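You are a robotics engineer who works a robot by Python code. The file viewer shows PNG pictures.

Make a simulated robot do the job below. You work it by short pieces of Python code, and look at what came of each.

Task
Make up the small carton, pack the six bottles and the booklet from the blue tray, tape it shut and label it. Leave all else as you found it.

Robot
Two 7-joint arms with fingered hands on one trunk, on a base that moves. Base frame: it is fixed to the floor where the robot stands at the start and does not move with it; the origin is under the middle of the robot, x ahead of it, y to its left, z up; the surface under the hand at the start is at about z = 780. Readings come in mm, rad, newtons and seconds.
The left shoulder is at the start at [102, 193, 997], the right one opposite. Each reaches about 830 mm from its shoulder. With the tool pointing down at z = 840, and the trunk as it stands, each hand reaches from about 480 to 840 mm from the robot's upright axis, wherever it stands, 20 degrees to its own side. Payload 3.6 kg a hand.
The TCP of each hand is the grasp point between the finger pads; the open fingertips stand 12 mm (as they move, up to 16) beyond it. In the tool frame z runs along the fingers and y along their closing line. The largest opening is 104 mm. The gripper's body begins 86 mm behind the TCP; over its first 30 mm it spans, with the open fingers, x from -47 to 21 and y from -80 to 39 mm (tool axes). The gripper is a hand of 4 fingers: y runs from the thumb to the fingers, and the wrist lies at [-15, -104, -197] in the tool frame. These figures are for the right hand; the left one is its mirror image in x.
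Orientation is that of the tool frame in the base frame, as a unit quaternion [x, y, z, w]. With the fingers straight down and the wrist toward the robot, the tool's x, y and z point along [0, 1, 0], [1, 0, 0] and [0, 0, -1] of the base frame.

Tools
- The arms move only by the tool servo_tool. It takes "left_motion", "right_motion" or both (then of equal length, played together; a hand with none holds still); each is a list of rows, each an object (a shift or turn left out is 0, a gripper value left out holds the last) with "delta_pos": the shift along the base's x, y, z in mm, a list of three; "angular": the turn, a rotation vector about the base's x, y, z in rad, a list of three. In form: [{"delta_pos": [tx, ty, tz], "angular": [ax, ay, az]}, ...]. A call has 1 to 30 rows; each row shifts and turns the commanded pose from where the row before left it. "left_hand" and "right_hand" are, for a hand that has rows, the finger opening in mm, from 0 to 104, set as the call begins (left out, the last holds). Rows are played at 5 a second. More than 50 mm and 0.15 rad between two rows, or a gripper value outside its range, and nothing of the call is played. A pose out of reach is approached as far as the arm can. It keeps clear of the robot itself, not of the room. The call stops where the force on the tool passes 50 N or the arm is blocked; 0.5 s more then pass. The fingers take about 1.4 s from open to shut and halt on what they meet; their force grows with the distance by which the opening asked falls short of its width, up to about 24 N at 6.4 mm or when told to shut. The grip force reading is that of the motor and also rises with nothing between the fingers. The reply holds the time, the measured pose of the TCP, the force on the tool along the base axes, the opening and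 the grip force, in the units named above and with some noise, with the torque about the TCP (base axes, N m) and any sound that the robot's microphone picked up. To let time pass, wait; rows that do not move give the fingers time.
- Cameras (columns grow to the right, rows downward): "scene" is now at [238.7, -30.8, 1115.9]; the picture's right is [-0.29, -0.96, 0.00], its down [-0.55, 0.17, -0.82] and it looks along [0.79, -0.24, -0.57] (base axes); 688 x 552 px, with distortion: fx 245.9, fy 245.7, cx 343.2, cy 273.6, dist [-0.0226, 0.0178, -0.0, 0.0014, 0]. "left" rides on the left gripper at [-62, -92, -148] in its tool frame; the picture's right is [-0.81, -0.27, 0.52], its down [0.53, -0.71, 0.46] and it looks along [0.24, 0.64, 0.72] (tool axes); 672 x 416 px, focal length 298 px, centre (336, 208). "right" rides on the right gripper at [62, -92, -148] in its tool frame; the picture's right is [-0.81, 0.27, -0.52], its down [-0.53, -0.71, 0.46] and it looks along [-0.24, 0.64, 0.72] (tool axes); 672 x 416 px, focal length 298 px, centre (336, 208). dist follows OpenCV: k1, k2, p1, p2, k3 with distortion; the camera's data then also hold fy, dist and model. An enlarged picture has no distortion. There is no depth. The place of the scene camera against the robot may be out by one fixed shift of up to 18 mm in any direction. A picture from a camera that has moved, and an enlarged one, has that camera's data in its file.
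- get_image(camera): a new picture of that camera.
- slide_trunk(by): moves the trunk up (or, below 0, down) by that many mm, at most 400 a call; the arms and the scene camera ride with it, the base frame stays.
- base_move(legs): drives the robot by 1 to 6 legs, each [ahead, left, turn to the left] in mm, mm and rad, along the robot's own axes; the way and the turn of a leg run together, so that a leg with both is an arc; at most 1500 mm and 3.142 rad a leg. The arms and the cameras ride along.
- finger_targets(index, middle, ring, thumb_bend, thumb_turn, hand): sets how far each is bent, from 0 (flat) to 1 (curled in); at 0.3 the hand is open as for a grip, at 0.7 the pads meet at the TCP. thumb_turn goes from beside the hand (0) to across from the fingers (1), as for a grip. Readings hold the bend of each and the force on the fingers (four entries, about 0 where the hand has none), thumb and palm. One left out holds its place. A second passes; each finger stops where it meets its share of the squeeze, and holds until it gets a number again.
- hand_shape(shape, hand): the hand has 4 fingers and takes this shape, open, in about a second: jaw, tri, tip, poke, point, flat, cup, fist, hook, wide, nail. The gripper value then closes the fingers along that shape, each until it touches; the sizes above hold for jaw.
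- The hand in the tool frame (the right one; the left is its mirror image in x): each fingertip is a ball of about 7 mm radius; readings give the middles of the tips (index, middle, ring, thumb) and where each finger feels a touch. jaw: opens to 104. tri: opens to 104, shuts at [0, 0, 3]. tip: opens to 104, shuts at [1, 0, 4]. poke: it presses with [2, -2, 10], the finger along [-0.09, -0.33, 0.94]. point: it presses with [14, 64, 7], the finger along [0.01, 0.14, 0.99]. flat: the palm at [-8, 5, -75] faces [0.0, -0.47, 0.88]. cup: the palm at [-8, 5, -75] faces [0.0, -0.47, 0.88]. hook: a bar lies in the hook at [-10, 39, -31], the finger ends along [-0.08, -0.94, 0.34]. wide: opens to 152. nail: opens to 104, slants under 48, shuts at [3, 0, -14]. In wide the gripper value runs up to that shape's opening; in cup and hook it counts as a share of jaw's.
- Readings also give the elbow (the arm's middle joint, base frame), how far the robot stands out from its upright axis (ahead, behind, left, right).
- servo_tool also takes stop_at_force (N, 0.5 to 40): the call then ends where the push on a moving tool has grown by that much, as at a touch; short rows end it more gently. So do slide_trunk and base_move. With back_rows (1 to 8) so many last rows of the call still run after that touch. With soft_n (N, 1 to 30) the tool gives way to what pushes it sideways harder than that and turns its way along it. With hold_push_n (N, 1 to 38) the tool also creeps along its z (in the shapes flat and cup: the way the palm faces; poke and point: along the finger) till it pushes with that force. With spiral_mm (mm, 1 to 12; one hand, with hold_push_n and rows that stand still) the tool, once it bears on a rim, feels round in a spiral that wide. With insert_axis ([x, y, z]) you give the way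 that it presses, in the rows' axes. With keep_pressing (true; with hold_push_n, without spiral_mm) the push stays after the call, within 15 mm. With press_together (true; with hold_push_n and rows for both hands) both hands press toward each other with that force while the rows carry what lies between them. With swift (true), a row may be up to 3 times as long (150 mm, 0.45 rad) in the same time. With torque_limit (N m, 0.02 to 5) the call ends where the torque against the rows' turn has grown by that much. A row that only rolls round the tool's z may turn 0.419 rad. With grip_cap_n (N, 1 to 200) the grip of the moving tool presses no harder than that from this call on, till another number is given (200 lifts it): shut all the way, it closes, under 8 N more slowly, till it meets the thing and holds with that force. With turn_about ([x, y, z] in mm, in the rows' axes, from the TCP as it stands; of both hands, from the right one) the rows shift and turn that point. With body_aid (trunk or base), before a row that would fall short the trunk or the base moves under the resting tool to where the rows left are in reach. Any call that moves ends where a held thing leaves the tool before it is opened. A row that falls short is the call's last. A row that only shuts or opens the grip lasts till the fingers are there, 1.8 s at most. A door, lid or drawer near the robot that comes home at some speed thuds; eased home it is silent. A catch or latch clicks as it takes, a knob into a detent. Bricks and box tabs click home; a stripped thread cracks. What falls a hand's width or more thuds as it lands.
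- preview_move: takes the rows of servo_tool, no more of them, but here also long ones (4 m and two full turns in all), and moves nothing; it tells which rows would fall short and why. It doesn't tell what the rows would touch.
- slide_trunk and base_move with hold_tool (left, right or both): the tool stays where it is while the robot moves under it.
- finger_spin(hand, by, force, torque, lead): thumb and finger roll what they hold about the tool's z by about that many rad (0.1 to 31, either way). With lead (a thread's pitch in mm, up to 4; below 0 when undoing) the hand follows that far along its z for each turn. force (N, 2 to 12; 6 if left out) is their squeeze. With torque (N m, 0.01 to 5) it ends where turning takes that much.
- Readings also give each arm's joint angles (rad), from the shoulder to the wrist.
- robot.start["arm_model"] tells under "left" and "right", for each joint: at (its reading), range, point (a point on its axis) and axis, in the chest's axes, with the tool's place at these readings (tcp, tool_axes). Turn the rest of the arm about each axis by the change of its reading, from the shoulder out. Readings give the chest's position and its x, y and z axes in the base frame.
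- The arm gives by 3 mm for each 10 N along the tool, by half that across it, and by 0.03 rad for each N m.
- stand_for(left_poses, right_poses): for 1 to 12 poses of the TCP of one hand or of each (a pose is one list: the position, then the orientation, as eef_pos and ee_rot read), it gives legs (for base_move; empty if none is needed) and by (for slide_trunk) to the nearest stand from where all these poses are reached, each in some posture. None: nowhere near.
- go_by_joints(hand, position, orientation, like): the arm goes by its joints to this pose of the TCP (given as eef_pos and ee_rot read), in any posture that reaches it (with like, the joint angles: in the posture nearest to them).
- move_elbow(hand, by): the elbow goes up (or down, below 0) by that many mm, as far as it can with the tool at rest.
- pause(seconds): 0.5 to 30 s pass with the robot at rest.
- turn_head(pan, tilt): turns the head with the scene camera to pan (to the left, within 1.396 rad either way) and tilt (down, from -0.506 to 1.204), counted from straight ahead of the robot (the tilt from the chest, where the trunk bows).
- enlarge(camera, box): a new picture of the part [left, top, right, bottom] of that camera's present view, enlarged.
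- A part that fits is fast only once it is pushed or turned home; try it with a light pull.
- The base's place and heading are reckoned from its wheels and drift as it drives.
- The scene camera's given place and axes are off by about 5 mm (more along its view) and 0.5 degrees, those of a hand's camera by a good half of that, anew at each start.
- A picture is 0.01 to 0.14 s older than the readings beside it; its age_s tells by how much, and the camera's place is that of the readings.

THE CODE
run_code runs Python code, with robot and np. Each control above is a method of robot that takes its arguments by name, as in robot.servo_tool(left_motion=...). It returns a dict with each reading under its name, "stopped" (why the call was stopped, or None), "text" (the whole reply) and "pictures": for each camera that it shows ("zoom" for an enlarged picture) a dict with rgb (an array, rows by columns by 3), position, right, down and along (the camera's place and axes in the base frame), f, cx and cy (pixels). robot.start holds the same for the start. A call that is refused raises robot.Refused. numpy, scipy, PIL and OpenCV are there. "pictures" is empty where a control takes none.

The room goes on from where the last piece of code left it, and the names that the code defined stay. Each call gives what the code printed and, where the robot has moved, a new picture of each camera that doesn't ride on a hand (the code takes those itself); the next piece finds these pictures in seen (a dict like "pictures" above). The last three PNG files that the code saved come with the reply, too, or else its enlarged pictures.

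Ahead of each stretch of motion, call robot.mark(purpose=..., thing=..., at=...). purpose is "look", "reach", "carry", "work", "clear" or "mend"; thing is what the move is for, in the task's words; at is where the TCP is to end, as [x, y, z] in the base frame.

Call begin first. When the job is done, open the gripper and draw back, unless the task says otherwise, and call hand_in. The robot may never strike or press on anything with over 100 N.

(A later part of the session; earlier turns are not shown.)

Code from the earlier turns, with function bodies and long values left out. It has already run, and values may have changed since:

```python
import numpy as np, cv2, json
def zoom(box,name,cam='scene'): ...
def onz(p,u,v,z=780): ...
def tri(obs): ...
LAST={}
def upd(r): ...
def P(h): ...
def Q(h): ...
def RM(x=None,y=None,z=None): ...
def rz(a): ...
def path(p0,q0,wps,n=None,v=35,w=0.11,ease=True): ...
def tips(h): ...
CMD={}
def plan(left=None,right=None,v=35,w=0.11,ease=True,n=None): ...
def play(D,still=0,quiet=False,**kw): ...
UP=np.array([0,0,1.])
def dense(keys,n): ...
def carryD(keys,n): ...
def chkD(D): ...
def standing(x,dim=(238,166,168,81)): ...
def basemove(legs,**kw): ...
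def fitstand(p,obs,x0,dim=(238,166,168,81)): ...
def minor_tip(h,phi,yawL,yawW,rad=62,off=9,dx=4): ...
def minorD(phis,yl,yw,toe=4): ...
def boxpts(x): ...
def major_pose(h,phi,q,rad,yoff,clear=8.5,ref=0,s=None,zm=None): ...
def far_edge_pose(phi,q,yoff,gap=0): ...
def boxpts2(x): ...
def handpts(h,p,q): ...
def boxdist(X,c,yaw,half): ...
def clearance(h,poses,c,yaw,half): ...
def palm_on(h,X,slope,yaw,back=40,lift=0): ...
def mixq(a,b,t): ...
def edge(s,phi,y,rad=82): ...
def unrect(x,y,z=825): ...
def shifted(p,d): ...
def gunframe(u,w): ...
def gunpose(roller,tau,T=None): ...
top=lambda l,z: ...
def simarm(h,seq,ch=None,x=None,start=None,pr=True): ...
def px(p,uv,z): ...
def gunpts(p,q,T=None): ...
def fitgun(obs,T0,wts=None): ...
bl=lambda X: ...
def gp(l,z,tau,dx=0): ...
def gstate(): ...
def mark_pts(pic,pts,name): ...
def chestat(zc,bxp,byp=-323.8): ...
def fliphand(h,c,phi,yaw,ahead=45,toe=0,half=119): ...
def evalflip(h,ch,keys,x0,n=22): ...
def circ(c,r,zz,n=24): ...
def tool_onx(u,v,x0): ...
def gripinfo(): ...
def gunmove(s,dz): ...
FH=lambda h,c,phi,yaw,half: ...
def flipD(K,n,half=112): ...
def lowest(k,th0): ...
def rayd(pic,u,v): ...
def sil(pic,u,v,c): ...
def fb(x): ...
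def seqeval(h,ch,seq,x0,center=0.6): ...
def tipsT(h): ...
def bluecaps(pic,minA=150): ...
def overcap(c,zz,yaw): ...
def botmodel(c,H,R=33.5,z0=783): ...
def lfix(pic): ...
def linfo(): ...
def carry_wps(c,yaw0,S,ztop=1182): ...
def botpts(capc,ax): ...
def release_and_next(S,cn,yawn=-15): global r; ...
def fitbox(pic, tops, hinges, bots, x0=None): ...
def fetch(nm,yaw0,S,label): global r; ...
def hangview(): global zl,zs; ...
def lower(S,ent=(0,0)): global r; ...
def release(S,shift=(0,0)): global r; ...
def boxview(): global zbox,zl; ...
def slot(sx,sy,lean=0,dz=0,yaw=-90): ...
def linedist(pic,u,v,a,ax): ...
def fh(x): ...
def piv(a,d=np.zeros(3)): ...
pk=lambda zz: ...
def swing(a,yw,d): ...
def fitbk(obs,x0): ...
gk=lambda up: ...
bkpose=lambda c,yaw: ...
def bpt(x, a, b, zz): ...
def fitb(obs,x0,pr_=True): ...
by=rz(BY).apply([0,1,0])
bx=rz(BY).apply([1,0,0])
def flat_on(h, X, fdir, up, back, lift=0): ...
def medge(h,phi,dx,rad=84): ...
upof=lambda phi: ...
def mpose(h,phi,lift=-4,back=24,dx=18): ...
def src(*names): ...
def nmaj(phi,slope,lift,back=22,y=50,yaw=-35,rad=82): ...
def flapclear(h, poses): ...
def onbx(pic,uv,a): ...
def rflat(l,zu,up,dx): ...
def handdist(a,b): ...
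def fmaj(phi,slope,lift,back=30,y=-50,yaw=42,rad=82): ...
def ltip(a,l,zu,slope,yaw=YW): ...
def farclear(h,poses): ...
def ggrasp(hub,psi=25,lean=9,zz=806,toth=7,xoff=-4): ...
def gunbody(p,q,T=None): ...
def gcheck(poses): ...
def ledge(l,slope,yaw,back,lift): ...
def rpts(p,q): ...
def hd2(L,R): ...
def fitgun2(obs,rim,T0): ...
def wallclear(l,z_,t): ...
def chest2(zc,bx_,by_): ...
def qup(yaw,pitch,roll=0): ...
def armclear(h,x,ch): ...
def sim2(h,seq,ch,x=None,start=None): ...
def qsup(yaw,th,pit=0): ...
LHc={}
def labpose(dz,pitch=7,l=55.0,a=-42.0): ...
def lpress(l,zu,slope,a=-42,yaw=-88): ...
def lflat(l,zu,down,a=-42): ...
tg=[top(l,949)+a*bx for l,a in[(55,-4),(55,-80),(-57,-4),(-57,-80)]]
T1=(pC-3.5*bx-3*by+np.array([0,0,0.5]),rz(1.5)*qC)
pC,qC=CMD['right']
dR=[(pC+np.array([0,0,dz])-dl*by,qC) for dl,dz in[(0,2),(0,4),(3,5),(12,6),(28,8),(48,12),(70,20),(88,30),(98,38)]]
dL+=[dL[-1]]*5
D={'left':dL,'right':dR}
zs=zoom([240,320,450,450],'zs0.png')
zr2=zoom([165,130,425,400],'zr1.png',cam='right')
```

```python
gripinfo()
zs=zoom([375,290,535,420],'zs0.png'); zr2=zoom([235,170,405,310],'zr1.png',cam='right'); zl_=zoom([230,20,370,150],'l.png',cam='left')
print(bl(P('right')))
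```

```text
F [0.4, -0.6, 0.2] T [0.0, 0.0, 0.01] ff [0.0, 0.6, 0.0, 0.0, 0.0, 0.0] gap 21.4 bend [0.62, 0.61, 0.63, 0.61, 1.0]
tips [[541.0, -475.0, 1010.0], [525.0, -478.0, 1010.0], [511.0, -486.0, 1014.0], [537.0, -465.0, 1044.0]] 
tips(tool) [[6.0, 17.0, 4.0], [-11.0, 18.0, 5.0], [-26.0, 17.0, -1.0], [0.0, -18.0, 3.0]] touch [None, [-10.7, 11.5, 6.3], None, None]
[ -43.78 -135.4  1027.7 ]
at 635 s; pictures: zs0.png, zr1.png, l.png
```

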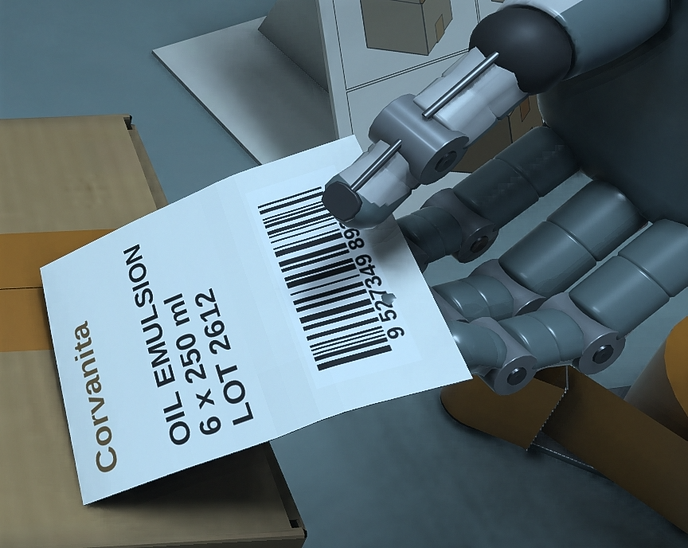

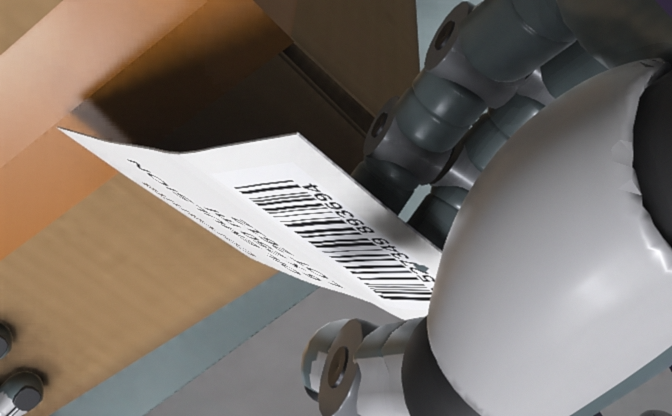

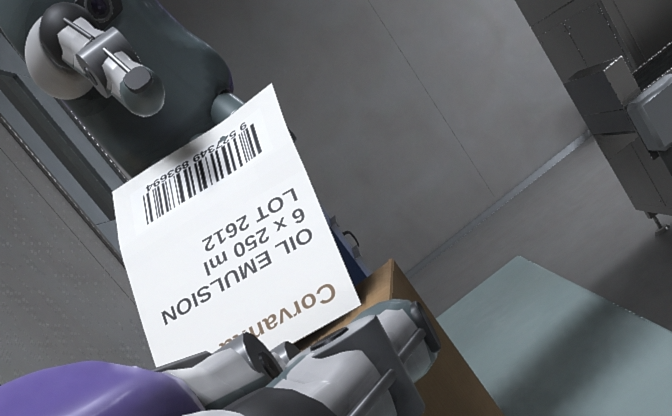

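```python
robot.mark(purpose="mend",thing="label",at=[float(a) for a in CMD['right'][0]])
dL=path(*CMD['left'],[lflat(50,962,7,-42),lflat(85,978,8,-42)],n=4)
r=play({'left':dL,'right':[CMD['right']]*4},right_hand=0,grip_cap_n=6,still=2,quiet=True); gripinfo()
zs=zoom([360,280,535,420],'zs0.png'); zr2=zoom([195,150,415,330],'zr1.png',cam='right'); zl_=lfix(zoom([230,20,380,170],'l.png',cam='left'))
```

```text
F [0.6, 0.7, 0.1] T [-0.01, 0.01, -0.01] ff [2.9, 0.1, 0.1, 0.0, 3.3, 0.1] gap 2.8 bend [0.7, 0.66, 0.71, 0.71, 1.0]
tips [[541.0, -470.0, 1021.0], [526.0, -479.0, 1015.0], [511.0, -481.0, 1027.0], [537.0, -470.0, 1032.0]] 
tips(tool) [[6.0, 5.0, 4.0], [-11.0, 14.0, 3.0], [-27.0, 4.0, 0.0], [0.0, -6.0, 2.0]] touch [[4.5, -0.4, 4.3], None, None, [1.7, -1.2, 2.4]]
at 637 s; pictures: scene, zs0.png, zr1.png, l.png
```

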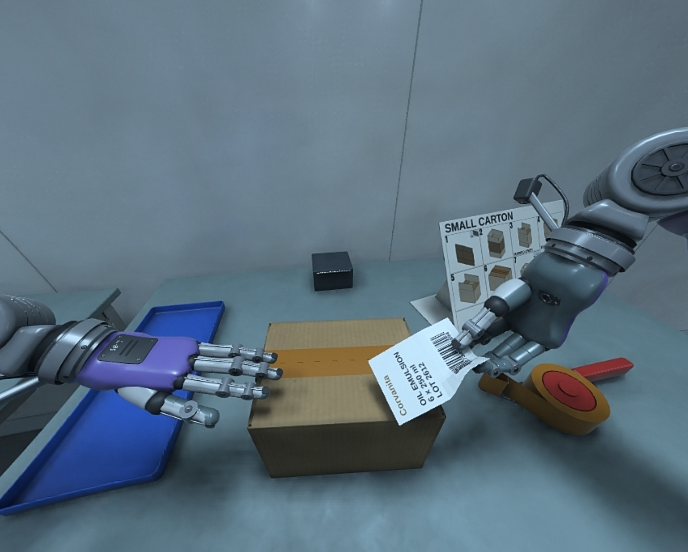

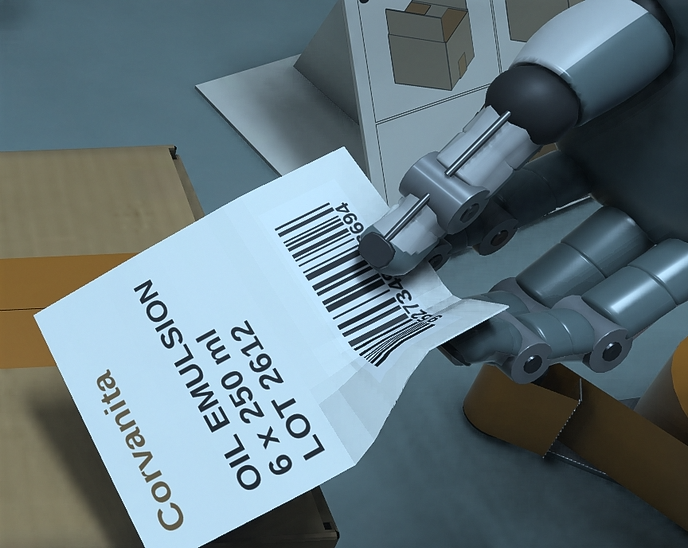

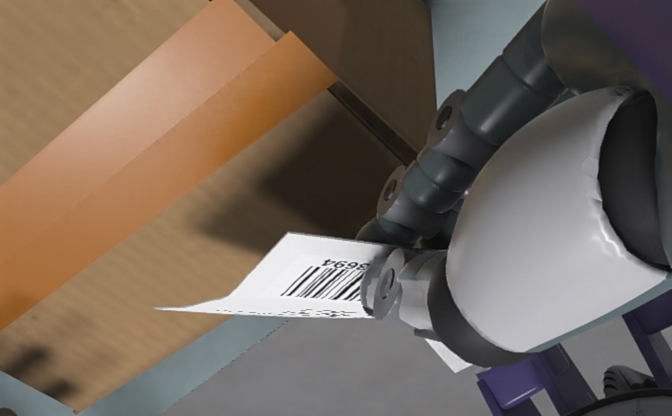

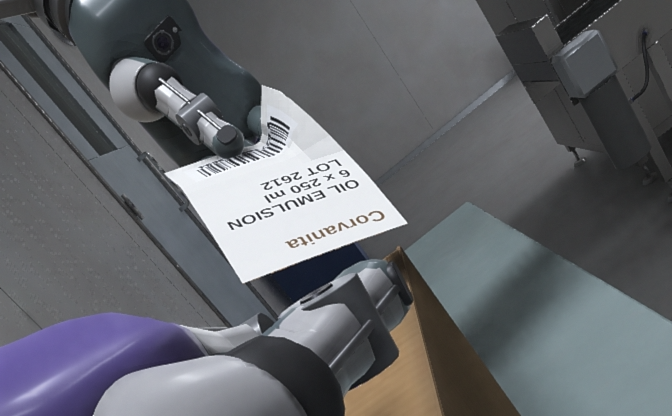

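```python
r=upd(robot.finger_targets(middle=0.695,ring=0.6,hand='right')); gripinfo()
zs=zoom([345,280,535,440],'zs0.png'); zr2=zoom([195,150,415,330],'zr1.png',cam='right'); zl_=lfix(zoom([230,20,380,170],'l.png',cam='left'))
```

```text
F [0.4, -0.1, -0.2] T [-0.02, -0.02, 0.02] ff [4.6, 0.8, 0.0, 0.1, 5.4, 0.0] gap 0.0 bend [0.7, 0.67, 0.69, 0.7, 1.0]
tips [[542.0, -470.0, 1023.0], [524.0, -477.0, 1017.0], [511.0, -482.0, 1022.0], [536.0, -469.0, 1033.0]] 
tips(tool) [[6.0, 3.0, 4.0], [-13.0, 11.0, 4.0], [-26.0, 9.0, 0.0], [-1.0, -7.0, 3.0]] touch [[3.8, -2.9, 3.3], [-13.7, 6.0, 2.4], None, [2.7, -2.4, 3.3]]
at 638 s; pictures: scene, zs0.png, zr1.png, l.png
```

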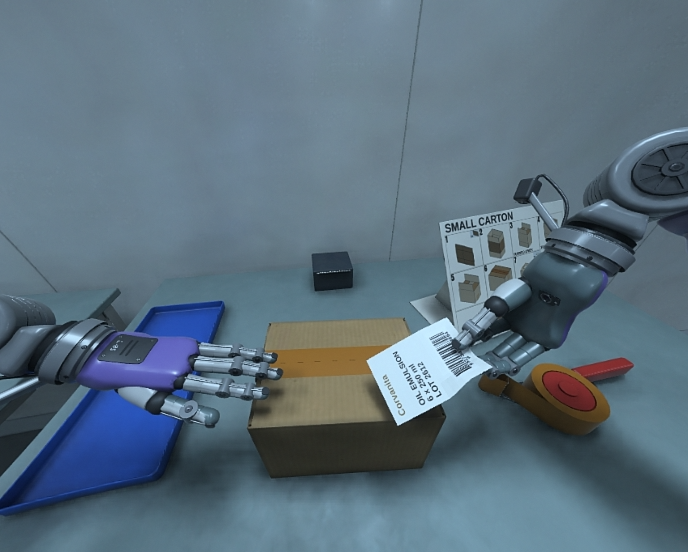

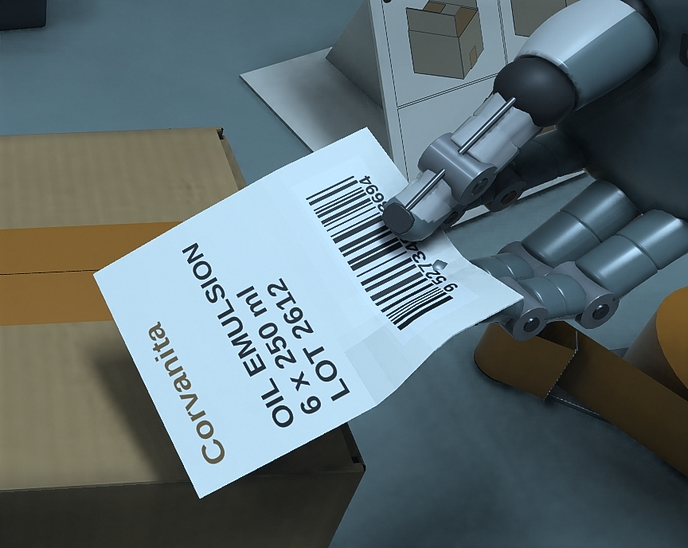

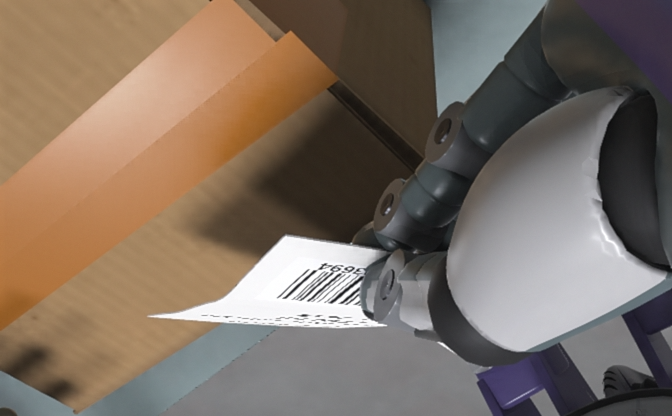

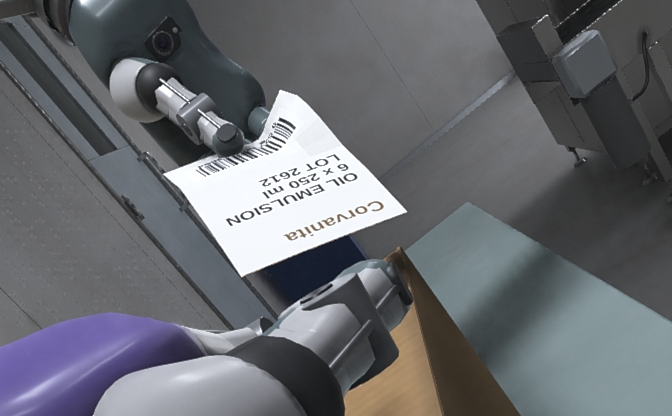

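```python
r=play({'right':[CMD['right']]},grip_cap_n=12,quiet=True); print(LAST['right_finger forces'],LAST['right_bend'])
r=upd(robot.finger_targets(middle=0.52,ring=0.52,hand='right')); gripinfo()
zs=zoom([345,280,535,440],'zs0.png'); zr2=zoom([195,150,415,330],'zr1.png',cam='right'); zl_=lfix(zoom([230,20,380,170],'l.png',cam='left'))
```

```text
[5.3, 1.3, 0.0, 0.0, 6.6, 0.1] [0.7, 0.68, 0.66, 0.7, 1.0]
F [0.2, -0.3, -0.1] T [-0.02, -0.01, 0.01] ff [6.1, 0.1, 0.0, 0.1, 6.0, 0.0] gap 0.0 bend [0.71, 0.62, 0.56, 0.69, 1.0]
tips [[543.0, -469.0, 1027.0], [526.0, -478.0, 1010.0], [510.0, -489.0, 1005.0], [536.0, -468.0, 1035.0]] 
tips(tool) [[6.0, -1.0, 3.0], [-10.0, 18.0, 4.0], [-28.0, 27.0, 0.0], [-1.0, -9.0, 3.0]] touch [[3.2, -4.0, 2.7], None, None, [1.4, -4.1, 2.7]]
at 639 s; pictures: scene, zs0.png, zr1.png, l.png
```

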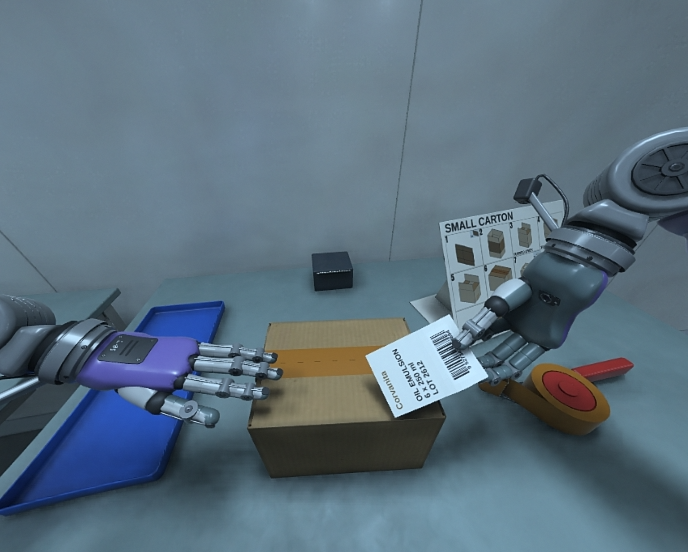

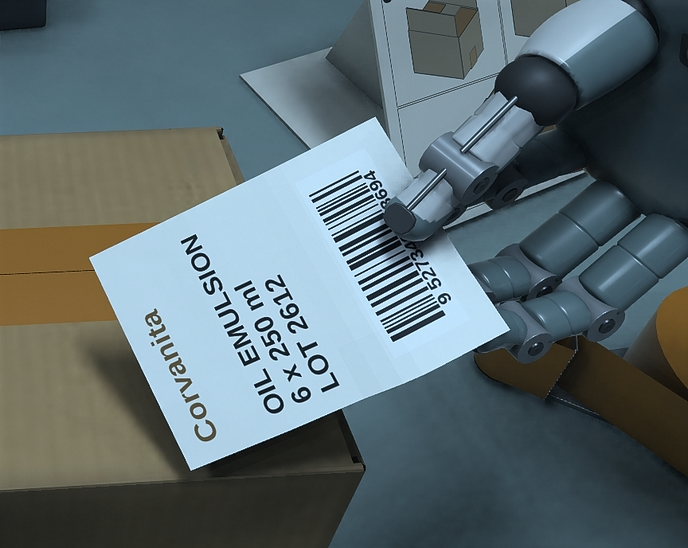

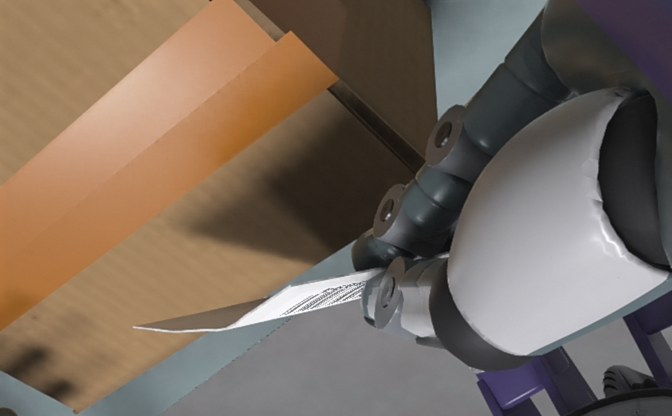

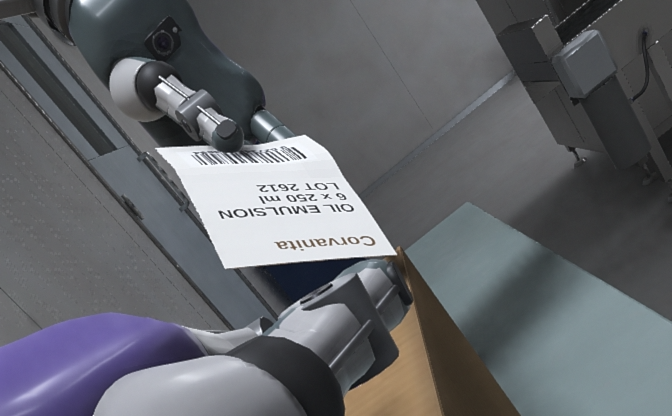

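```python
r=upd(robot.finger_targets(middle=0.625,ring=0.61,hand='right')); gripinfo()
zs=zoom([345,280,535,440],'zs0.png'); zr2=zoom([195,150,415,330],'zr1.png',cam='right'); zl_=lfix(zoom([230,20,380,170],'l.png',cam='left'))
```

```text
F [-0.5, 0.0, -0.4] T [0.01, 0.0, 0.02] ff [6.2, 0.0, 0.0, 0.1, 6.4, 0.1] gap 0.0 bend [0.71, 0.62, 0.61, 0.69, 1.0]
tips [[543.0, -469.0, 1027.0], [526.0, -478.0, 1010.0], [510.0, -487.0, 1011.0], [536.0, -468.0, 1035.0]] 
tips(tool) [[6.0, -1.0, 3.0], [-10.0, 18.0, 4.0], [-28.0, 20.0, 0.0], [-1.0, -9.0, 3.0]] touch [[3.1, -5.4, 2.7], None, None, [1.4, -4.9, 3.1]]
at 640 s; pictures: scene, zs0.png, zr1.png, l.png
```

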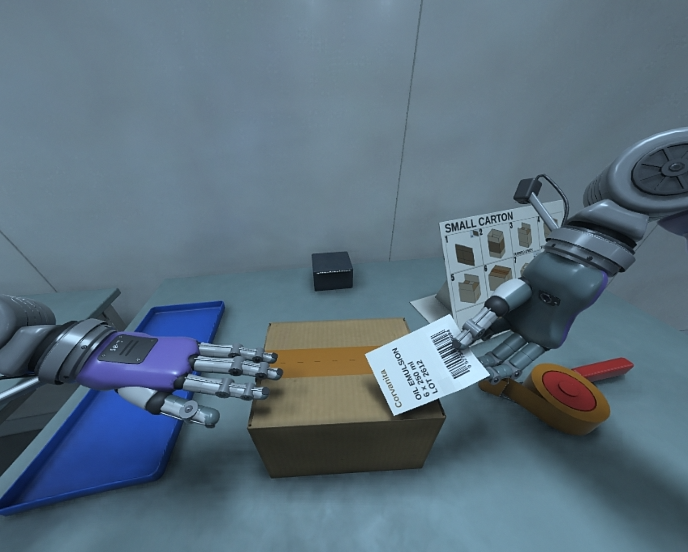

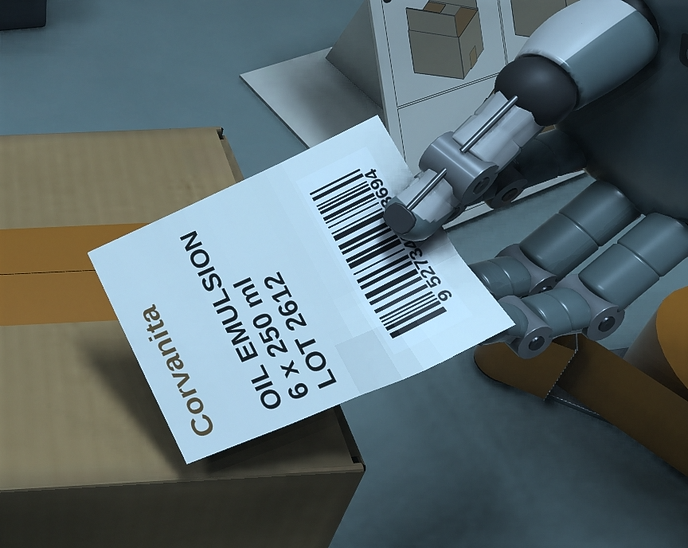

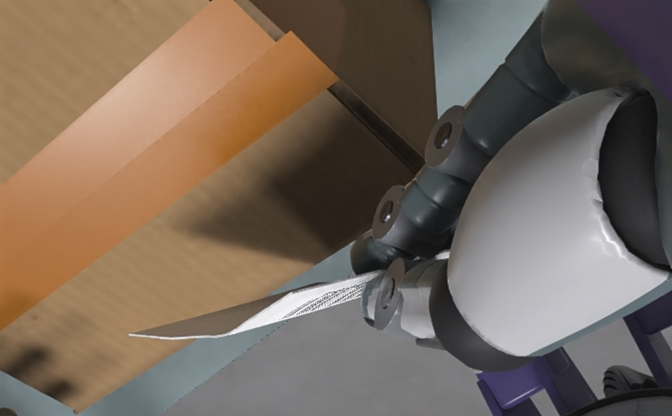

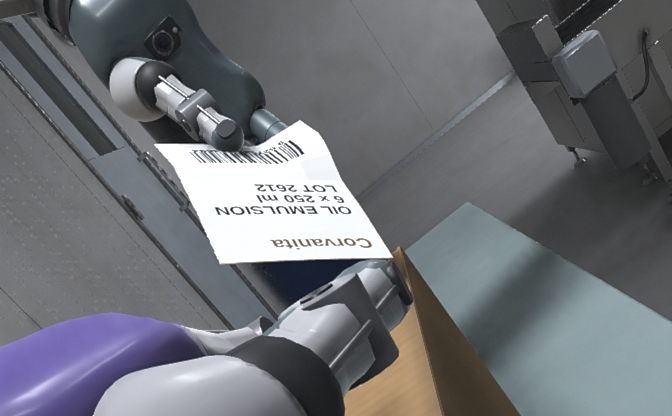

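```python
for k,a,b in[('RR',(88,254),(218,264)),('RL',(187,464),(391,258)),('FR',(377,115),(153,143)),('FL',(514,326),(300,121))]:
    X,e=tri([(zs,*a),(zl_,*b)]); LHc[k]=X; print(k,bl(X).round(1),e)
print('RR 3 cams',bl(tri([(zs,88,254),(zr2,128,334)])[0]).round(1),tri([(zs,88,254),(zr2,128,334)])[1])
print([round(np.linalg.norm(LHc[a]-LHc[b]),1) for a,b in[('RR','RL'),('FR','FL'),('RR','FR'),('RL','FL')]])
print('pinch',bl(P('right')+Q('right').apply([2.3,-5,3])).round(1))
e=LHc['RL']-LHc['RR']; print('edge yaw',np.degrees(np.arctan2(e[1],e[0]))-90,'roll',np.degrees(np.arcsin(e[2]/np.linalg.norm(e))))
```

```text
RR [ -27.6  -27.8 1001.4] [2.1, 2.1]
RL [-81.4 -57.9 955.7] [2.0, 2.0]
FR [ -14.  -129.3 1052.2] [1.7, 1.7]
FL [ -74.4 -157.  1017.3] [1.9, 1.9]
RR 3 cams [ -29.   -26.7 1002.2] [1.9, 1.9]
[np.float64(76.8), np.float64(75.2), np.float64(114.4), np.float64(116.9)]
pinch [ -42.2 -130.  1030.9]
edge yaw -243.4319175066384 roll -36.53986214007399
at 640 s; pictures: none, as the robot has not moved
```

```python
LHc['RR']=(LHc['RR']+tri([(zs,88,254),(zr2,128,334)])[0])/2
pR,qR=P('right'),Q('right')
LT={k:qR.inv().apply(v-pR) for k,v in LHc.items()}
def labpose(dz,slope,l=56.0,a=-42.0):
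    w_=LT['RR']-LT['RL']+0.5*(LT['FR']-LT['FL']); l_=LT['RR']+LT['RL']-LT['FR']-LT['FL']
    w_/=np.linalg.norm(w_); l_=l_-w_*(l_@w_); l_/=np.linalg.norm(l_)
    s=np.radians(slope); q=RM(x=bx,y=np.cos(s)*by-np.sin(s)*UP)*RM(x=w_,y=l_).inv()
    return top(l,949+dz)+a*bx-q.apply((LT['RR']+LT['RL'])/2),q
KN=[([6,35,-32],11),([6,17,-11],9),([-11,42,-34],11),([-10,28,-13],9),([-28,42,-37],11),([-10,18,4],8),([8,24,-66],16),([-28,24,-66],16),([-11,10,-100],30)]
for s in(18,22,26,30):
    p,q=labpose(0,s); print(s,bl(p).round(0),[round((p+q.apply(k))[2]-r_-949) for k,r_ in KN],'wrist',(p+q.apply([-15,-104,-197])).round(0),'z',q.apply([0,0,1]).round(2))
LPo=labpose(10,24)
WR=[(pR+np.array([0,22,10]),mixq(qR,LPo[1],0.4)),LPo]
R_,n,D=plan(right=WR,v=18,w=0.07); print(n); chkD(D)
for p,q in D['right']: print([bl(p+q.apply(LT[k])).round(0).tolist() for k in('RR','RL')],min(round((p+q.apply(k))[2]-r_-949) for k,r_ in KN))
print([bl(t).round(0) for t in tips('left')])
```

```text
18 [-43. -45. 979.] [-9, 5, -3, 7, 9, 15, -4, 20, 7] wrist [ 601. -573. 1082.] z [-0.    1.   -0.08]
22 [-43. -43. 986.] [1, 13, 7, 16, 19, 21, 8, 31, 21] wrist [ 601. -563. 1102.] z [-0.    0.99 -0.15]
26 [-43. -40. 992.] [10, 21, 17, 23, 28, 28, 19, 43, 35] wrist [ 602. -551. 1121.] z [-0.    0.98 -0.22]
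30 [-43. -36. 999.] [19, 28, 26, 31, 38, 35, 31, 54, 49] wrist [ 602. -539. 1139.] z [-0.01  0.96 -0.29]
12
True every row is in reach
[[-28.0, -26.0, 1004.0], [-83.0, -56.0, 960.0]] 44
[[-25.0, -23.0, 1007.0], [-84.0, -50.0, 966.0]] 48
[[-23.0, -19.0, 1009.0], [-85.0, -43.0, 971.0]] 50
[[-21.0, -13.0, 1009.0], [-85.0, -36.0, 975.0]] 51
[[-18.0, -8.0, 1009.0], [-86.0, -27.0, 978.0]] 52
[[-16.0, -1.0, 1006.0], [-86.0, -18.0, 979.0]] 51
[[-14.0, 7.0, 1002.0], [-85.0, -7.0, 979.0]] 48
[[-11.0, 16.0, 996.0], [-85.0, 5.0, 977.0]] 43
[[-9.0, 26.0, 988.0], [-84.0, 18.0, 973.0]] 36
[[-7.0, 38.0, 978.0], [-83.0, 32.0, 967.0]] 29
[[-5.0, 50.0, 967.0], [-81.0, 48.0, 961.0]] 20
[[-4.0, 57.0, 961.0], [-80.0, 55.0, 957.0]] 15
[array([-63.,  94., 984.]), array([-40.,  83., 987.]), array([-18.,  92., 987.]), array([-93., 139., 994.])]
at 640 s; pictures: scene
```

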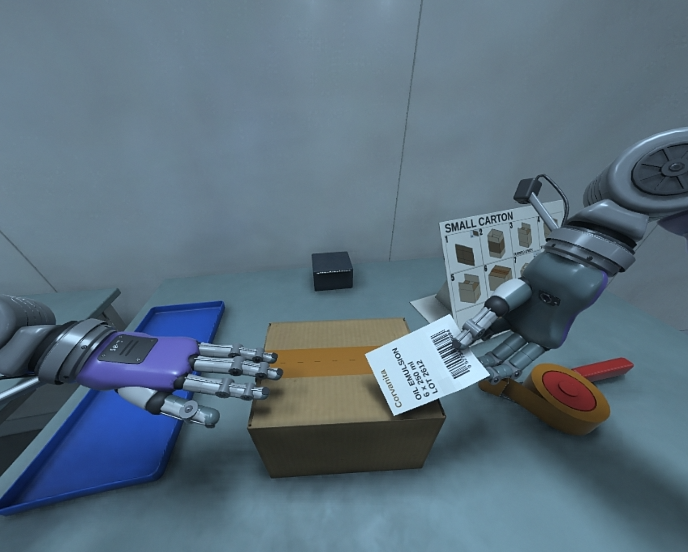

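```python
LPo=labpose(14,25)
WR=[(pR+np.array([0,22,10]),mixq(qR,LPo[1],0.4)),LPo]
R_,n,D=plan(right=WR,v=18,w=0.07)
robot.mark(purpose="mend",thing="label, laying it on the carton again",at=[float(a) for a in labpose(0,25)[0]])
r=play(D,still=2,quiet=True); gripinfo()
zs=zoom([240,320,450,450],'zs0.png'); mark_pts(zs,tg+[P('right')+Q('right').apply(v) for v in LT.values()],'zs.png'); zr2=zoom([165,130,425,400],'zr1.png',cam='right'); zl_=lfix(zoom([200,20,380,180],'l.png',cam='left'))
```

```text
F [-0.9, -0.5, 0.1] T [-0.01, 0.01, 0.04] ff [6.3, 0.0, 0.0, 0.0, 6.4, 0.0] gap 0.0 bend [0.71, 0.62, 0.61, 0.69, 1.0]
tips [[548.0, -377.0, 1001.0], [522.0, -376.0, 996.0], [508.0, -378.0, 1007.0], [546.0, -374.0, 1012.0]] 
tips(tool) [[6.0, -3.0, 3.0], [-10.0, 18.0, 4.0], [-28.0, 20.0, 0.0], [-3.0, -9.0, 3.0]] touch [[3.6, -5.0, 3.2], None, None, [2.0, -4.7, 2.6]]
at 643 s; pictures: scene, zs.png, zr1.png, l.png
```

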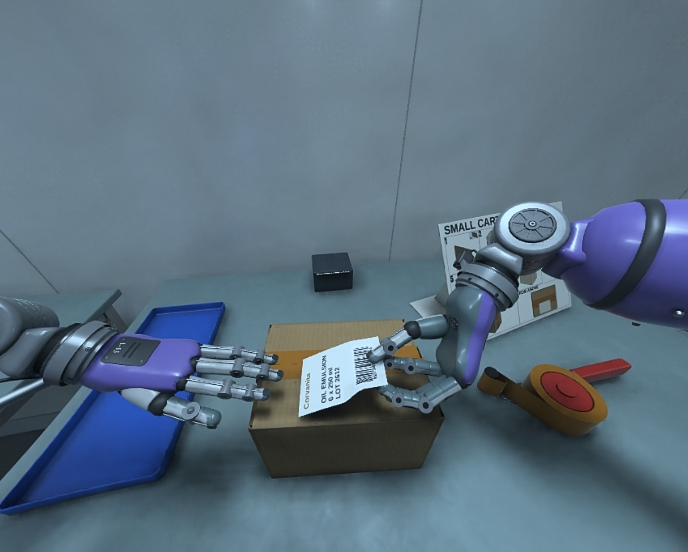

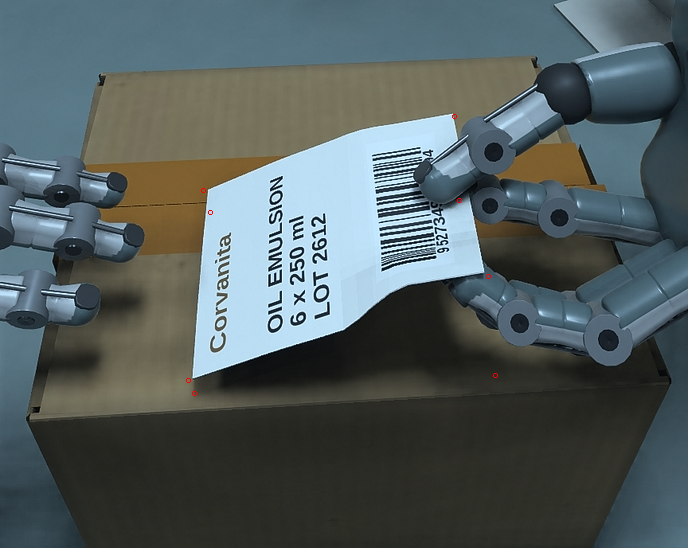

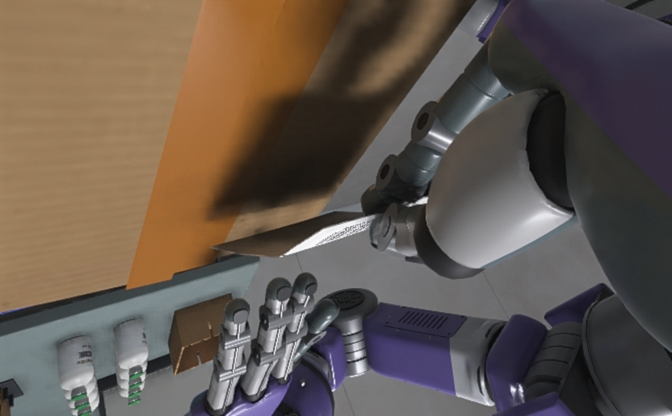

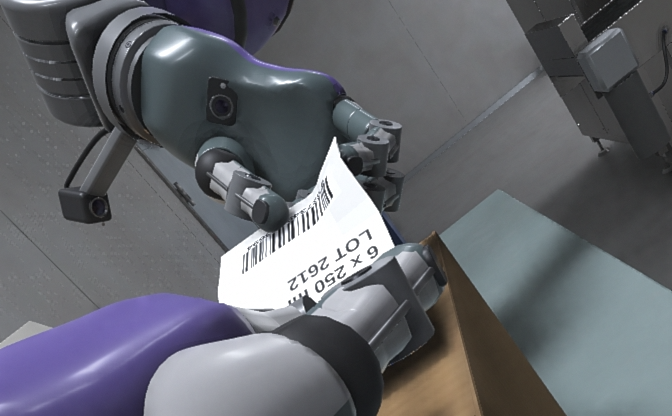

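```python
T0_=labpose(-0.5,25,l=56.5,a=-42.5)
dR=path(*CMD['right'],[T0_],n=4)+[T0_]*2+[(T0_[0]+s*by,T0_[1]) for s in(2,5,7,8,8,8)]
dL=path(*CMD['left'],[lflat(33,973,5,-42)],n=5)+[lflat(l,zu,4,-42) for l,zu in[(32,966),(32,959),(32,952),(32,946),(32,941),(32,937),(32,936)]]
D={'left':dL,'right':dR}; chkD(D)
r=play(D,still=1,quiet=True)
print(LAST['left_contact_force'],LAST['left_finger forces'],[bl(t).round(0) for t in tips('left')]); gripinfo()
zs=zoom([240,320,450,450],'zs0.png'); mark_pts(zs,tg,'zs.png'); zr2=zoom([165,130,425,400],'zr1.png',cam='right')
```

```text
True every row is in reach
[-0.9, 1.2, 7.2] [2.2, 2.6, 3.1, 0.1, 0.0, 0.0] [array([-63.,  44., 952.]), array([-41.,  30., 952.]), array([-17.,  41., 952.]), array([-92.,  89., 952.])]
F [1.8, 0.0, -0.6] T [0.0, 0.01, 0.01] ff [6.7, 0.1, 0.0, 0.0, 6.4, 0.1] gap 0.0 bend [0.71, 0.62, 0.61, 0.69, 1.0]
tips [[549.0, -367.0, 986.0], [523.0, -366.0, 981.0], [508.0, -368.0, 992.0], [547.0, -364.0, 996.0]] 
tips(tool) [[6.0, -2.0, 3.0], [-10.0, 18.0, 4.0], [-28.0, 20.0, 1.0], [-3.0, -9.0, 3.0]] touch [[3.3, -5.3, 2.9], None, None, [1.7, -5.0, 2.0]]
at 646 s; pictures: scene, zs0.png, zs.png, zr1.png
```

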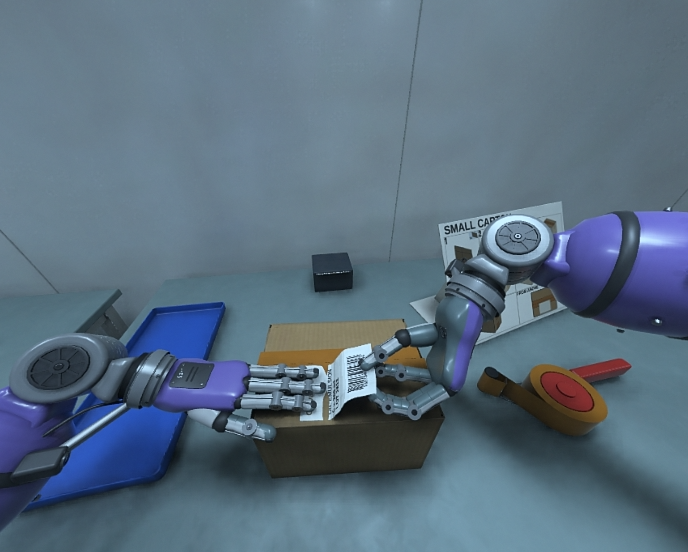

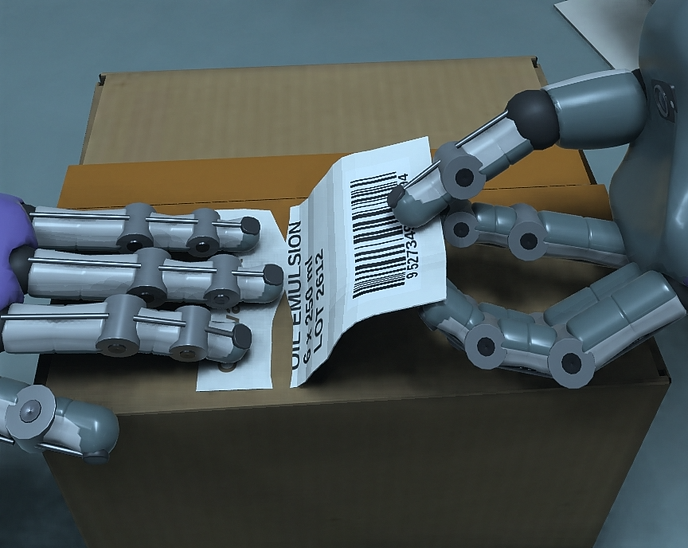

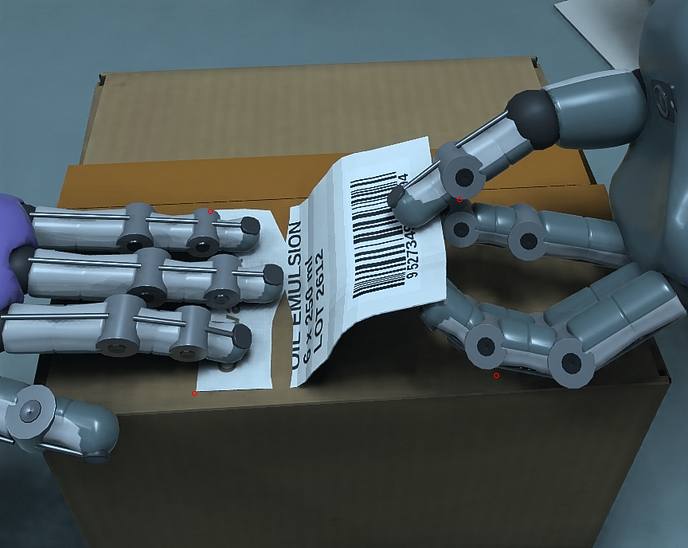

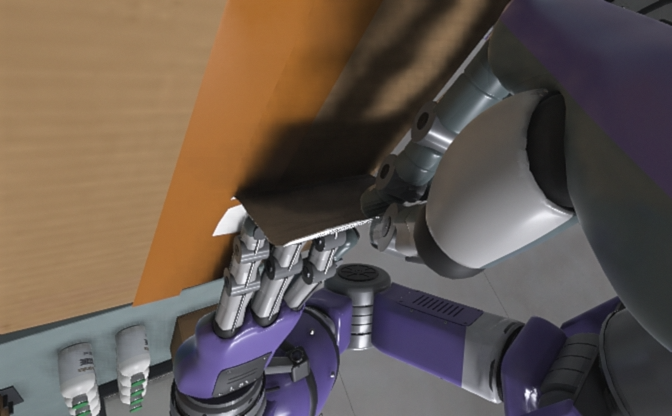

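```python
robot.mark(purpose="clear",thing="label",at=[float(a) for a in CMD['right'][0]-70*by])
r=upd(robot.finger_targets(thumb_bend=0.55,hand='right')); gripinfo(); print(LAST['left_contact_force'],LAST['left_finger forces'])
zs=zoom([240,320,450,450],'zs0.png'); zr2=zoom([165,130,425,400],'zr1.png',cam='right')
```

```text
F [1.3, -0.2, 0.2] T [0.02, -0.03, 0.04] ff [0.7, 0.0, 0.0, 0.0, 0.1, 0.0] gap 12.1 bend [0.72, 0.62, 0.61, 0.58, 1.0]
tips [[549.0, -367.0, 986.0], [523.0, -367.0, 983.0], [508.0, -369.0, 992.0], [559.0, -362.0, 1010.0]] 
tips(tool) [[6.0, -2.0, 3.0], [-11.0, 17.0, 4.0], [-28.0, 20.0, 1.0], [-3.0, -27.0, 3.0]] touch [[1.4, -7.1, 4.1], None, None, None]
[-0.3, -1.6, 11.0] [2.6, 4.2, 4.0, 0.0, 0.0, 0.0]
at 648 s; pictures: scene, zs0.png, zr1.png
```

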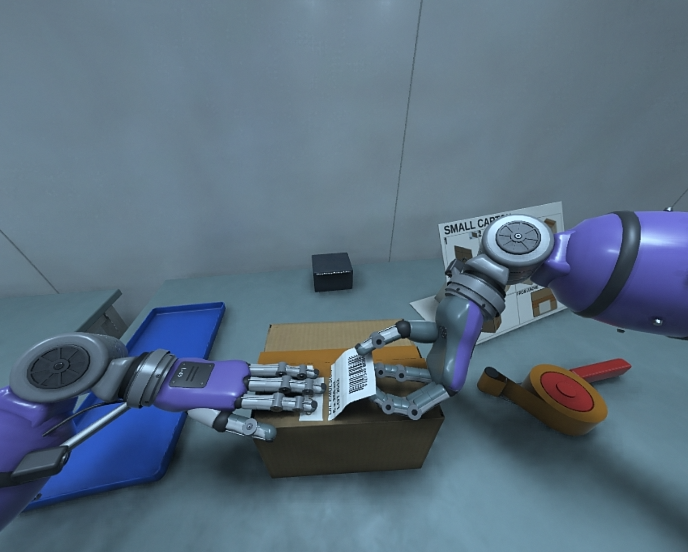

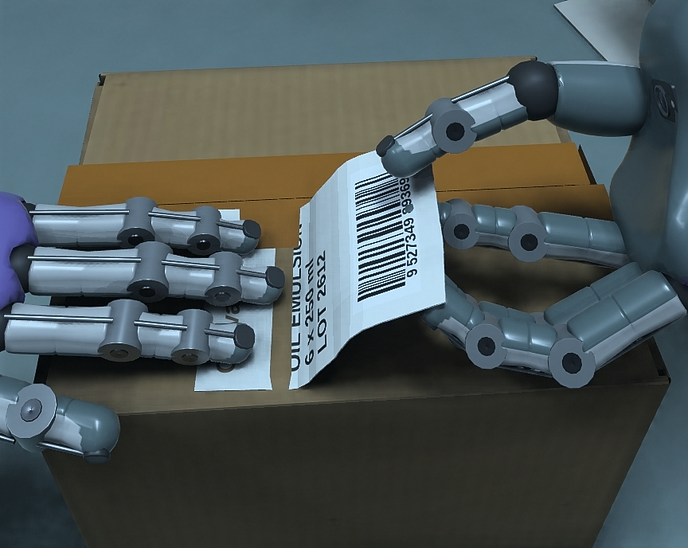

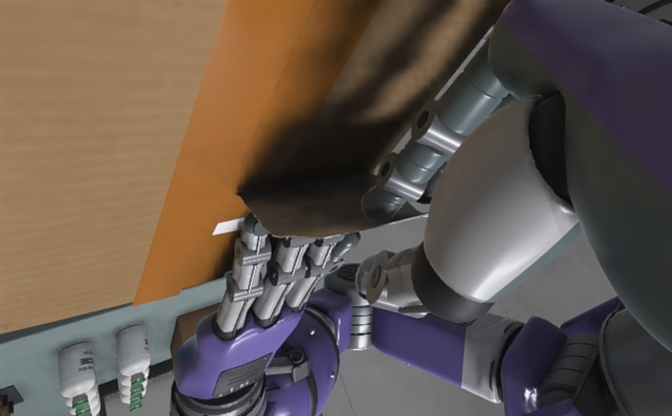

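```python
pC,qC=CMD['right']
D={'right':[(pC-s*by,qC) for s in(4,9,14,19,24,29,35,42)]}
r=play(D,still=1,quiet=True); gripinfo(); print(LAST['left_contact_force'],LAST['left_finger forces'])
zs=zoom([240,320,450,450],'zs0.png'); zr2=zoom([165,130,425,400],'zr1.png',cam='right')
```

```text
F [0.2, 1.0, -0.4] T [-0.01, 0.03, 0.0] ff [0.1, 0.0, 0.0, 0.0, 0.0, 0.1] gap 12.6 bend [0.71, 0.62, 0.61, 0.58, 1.0]
tips [[545.0, -410.0, 988.0], [520.0, -410.0, 986.0], [505.0, -412.0, 995.0], [556.0, -405.0, 1013.0]] 
tips(tool) [[6.0, -1.0, 3.0], [-11.0, 17.0, 4.0], [-28.0, 20.0, 1.0], [-3.0, -27.0, 3.0]] touch None
[-0.5, -3.4, 10.9] [3.3, 4.7, 3.7, 0.1, 0.0, 0.1]
at 650 s; pictures: scene, zs0.png, zr1.png
```

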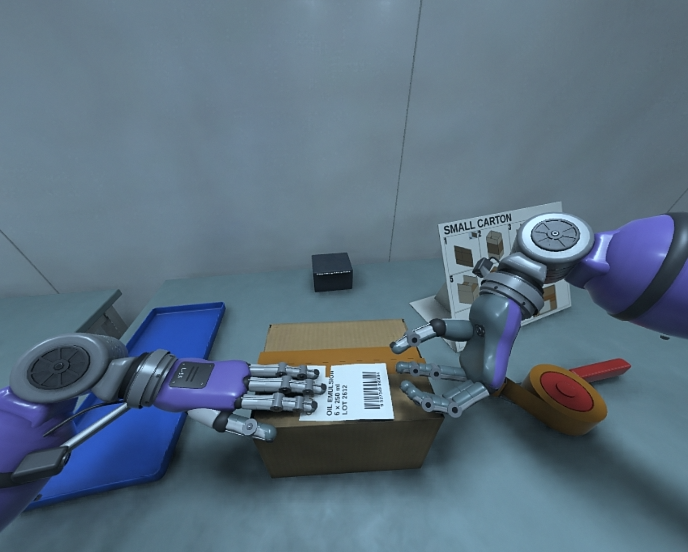

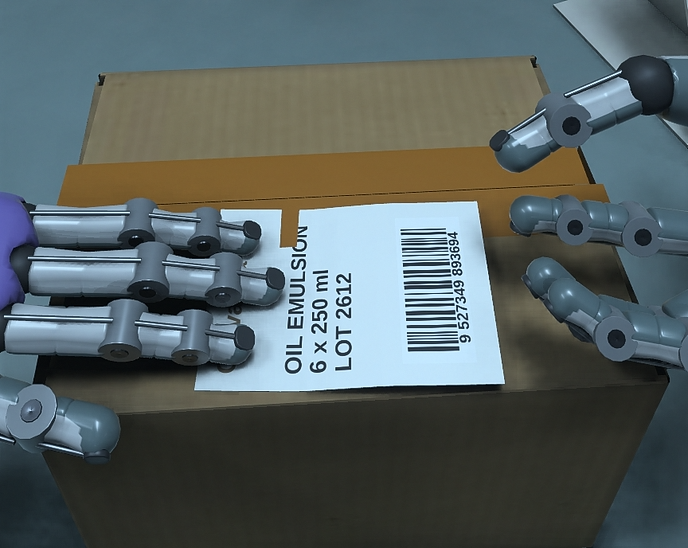

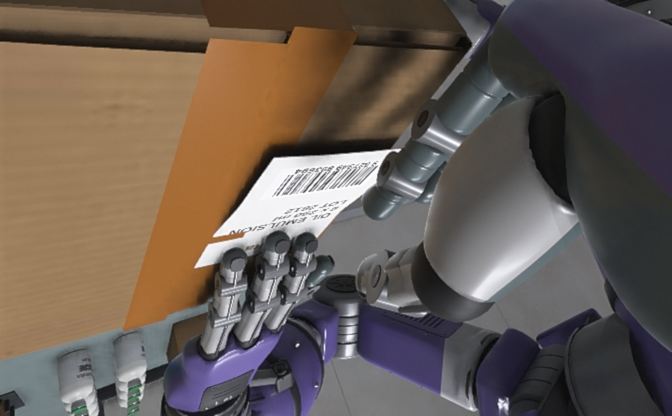

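```python
pC,qC=CMD['right']
RE=(np.array([535,-545,1060.]),qC)
dR=path(pC,qC,[(pC+np.array([0,-45,22]),qC),RE],n=7)
dL=[lflat(l,936.5,4,-42) for l in(31,29,26,23,20,17,14)]
robot.mark(purpose="work",thing="label, smoothing it down",at=[float(a) for a in lflat(-48,936.5,4,-42)[0]])
D={'left':dL,'right':dR}; chkD(D)
r=play(D,quiet=True); print(LAST['left_contact_force'],LAST['left_finger forces'],[bl(t).round(0) for t in tips('left')])
zs=zoom([240,320,450,450],'zs0.png'); zr2=zoom([165,130,425,400],'zr1.png',cam='right')
```

```text
True every row is in reach
[-0.5, 4.5, 11.1] [2.5, 4.8, 3.5, 0.0, 0.0, 0.1] [array([-61.,  28., 953.]), array([-40.,  17., 953.]), array([-19.,  27., 953.]), array([-92.,  74., 955.])]
at 651 s; pictures: scene, zs0.png, zr1.png
```

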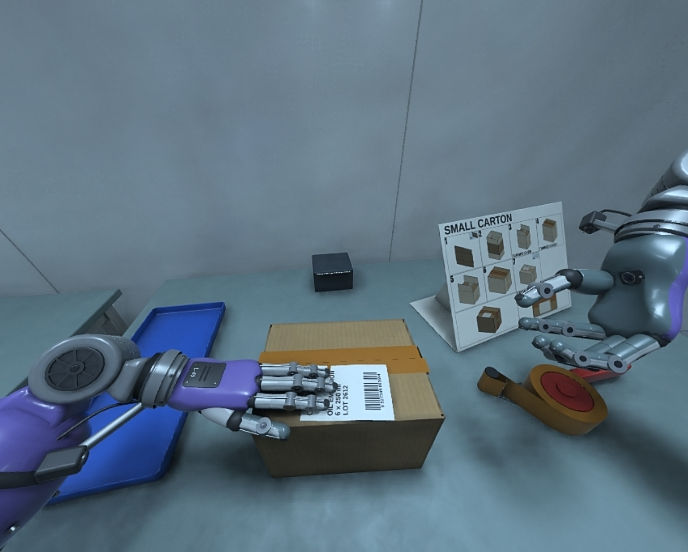

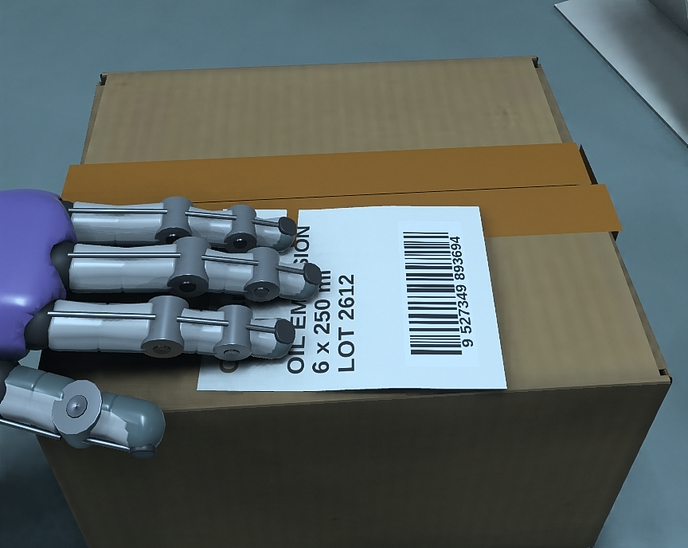

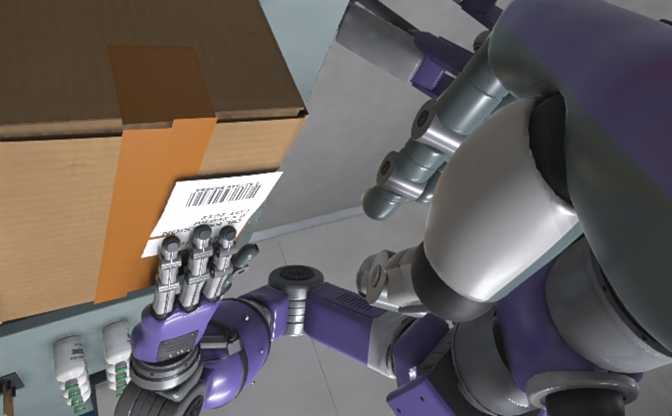

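```python
dL=[lflat(l,936.5,4,-42) for l in(10,4,-3,-10,-17,-24,-31,-38,-45,-51,-56,-59)]
D={'left':dL}; chkD(D)
r=play(D,quiet=True); print(LAST['left_contact_force'],LAST['left_finger forces'],[bl(t).round(0) for t in tips('left')])
zs=zoom([240,320,450,450],'zs0.png'); zr2=zoom([110,190,300,320],'zr1.png',cam='right')
```

```text
True every row is in reach
[-0.3, 4.5, 10.2] [2.5, 4.8, 2.2, 0.0, 1.4, 0.0] [array([-64., -46., 953.]), array([-42., -58., 952.]), array([-19., -48., 953.]), array([-93.,  -0., 954.])]
at 654 s; pictures: scene, zs0.png, zr1.png
```

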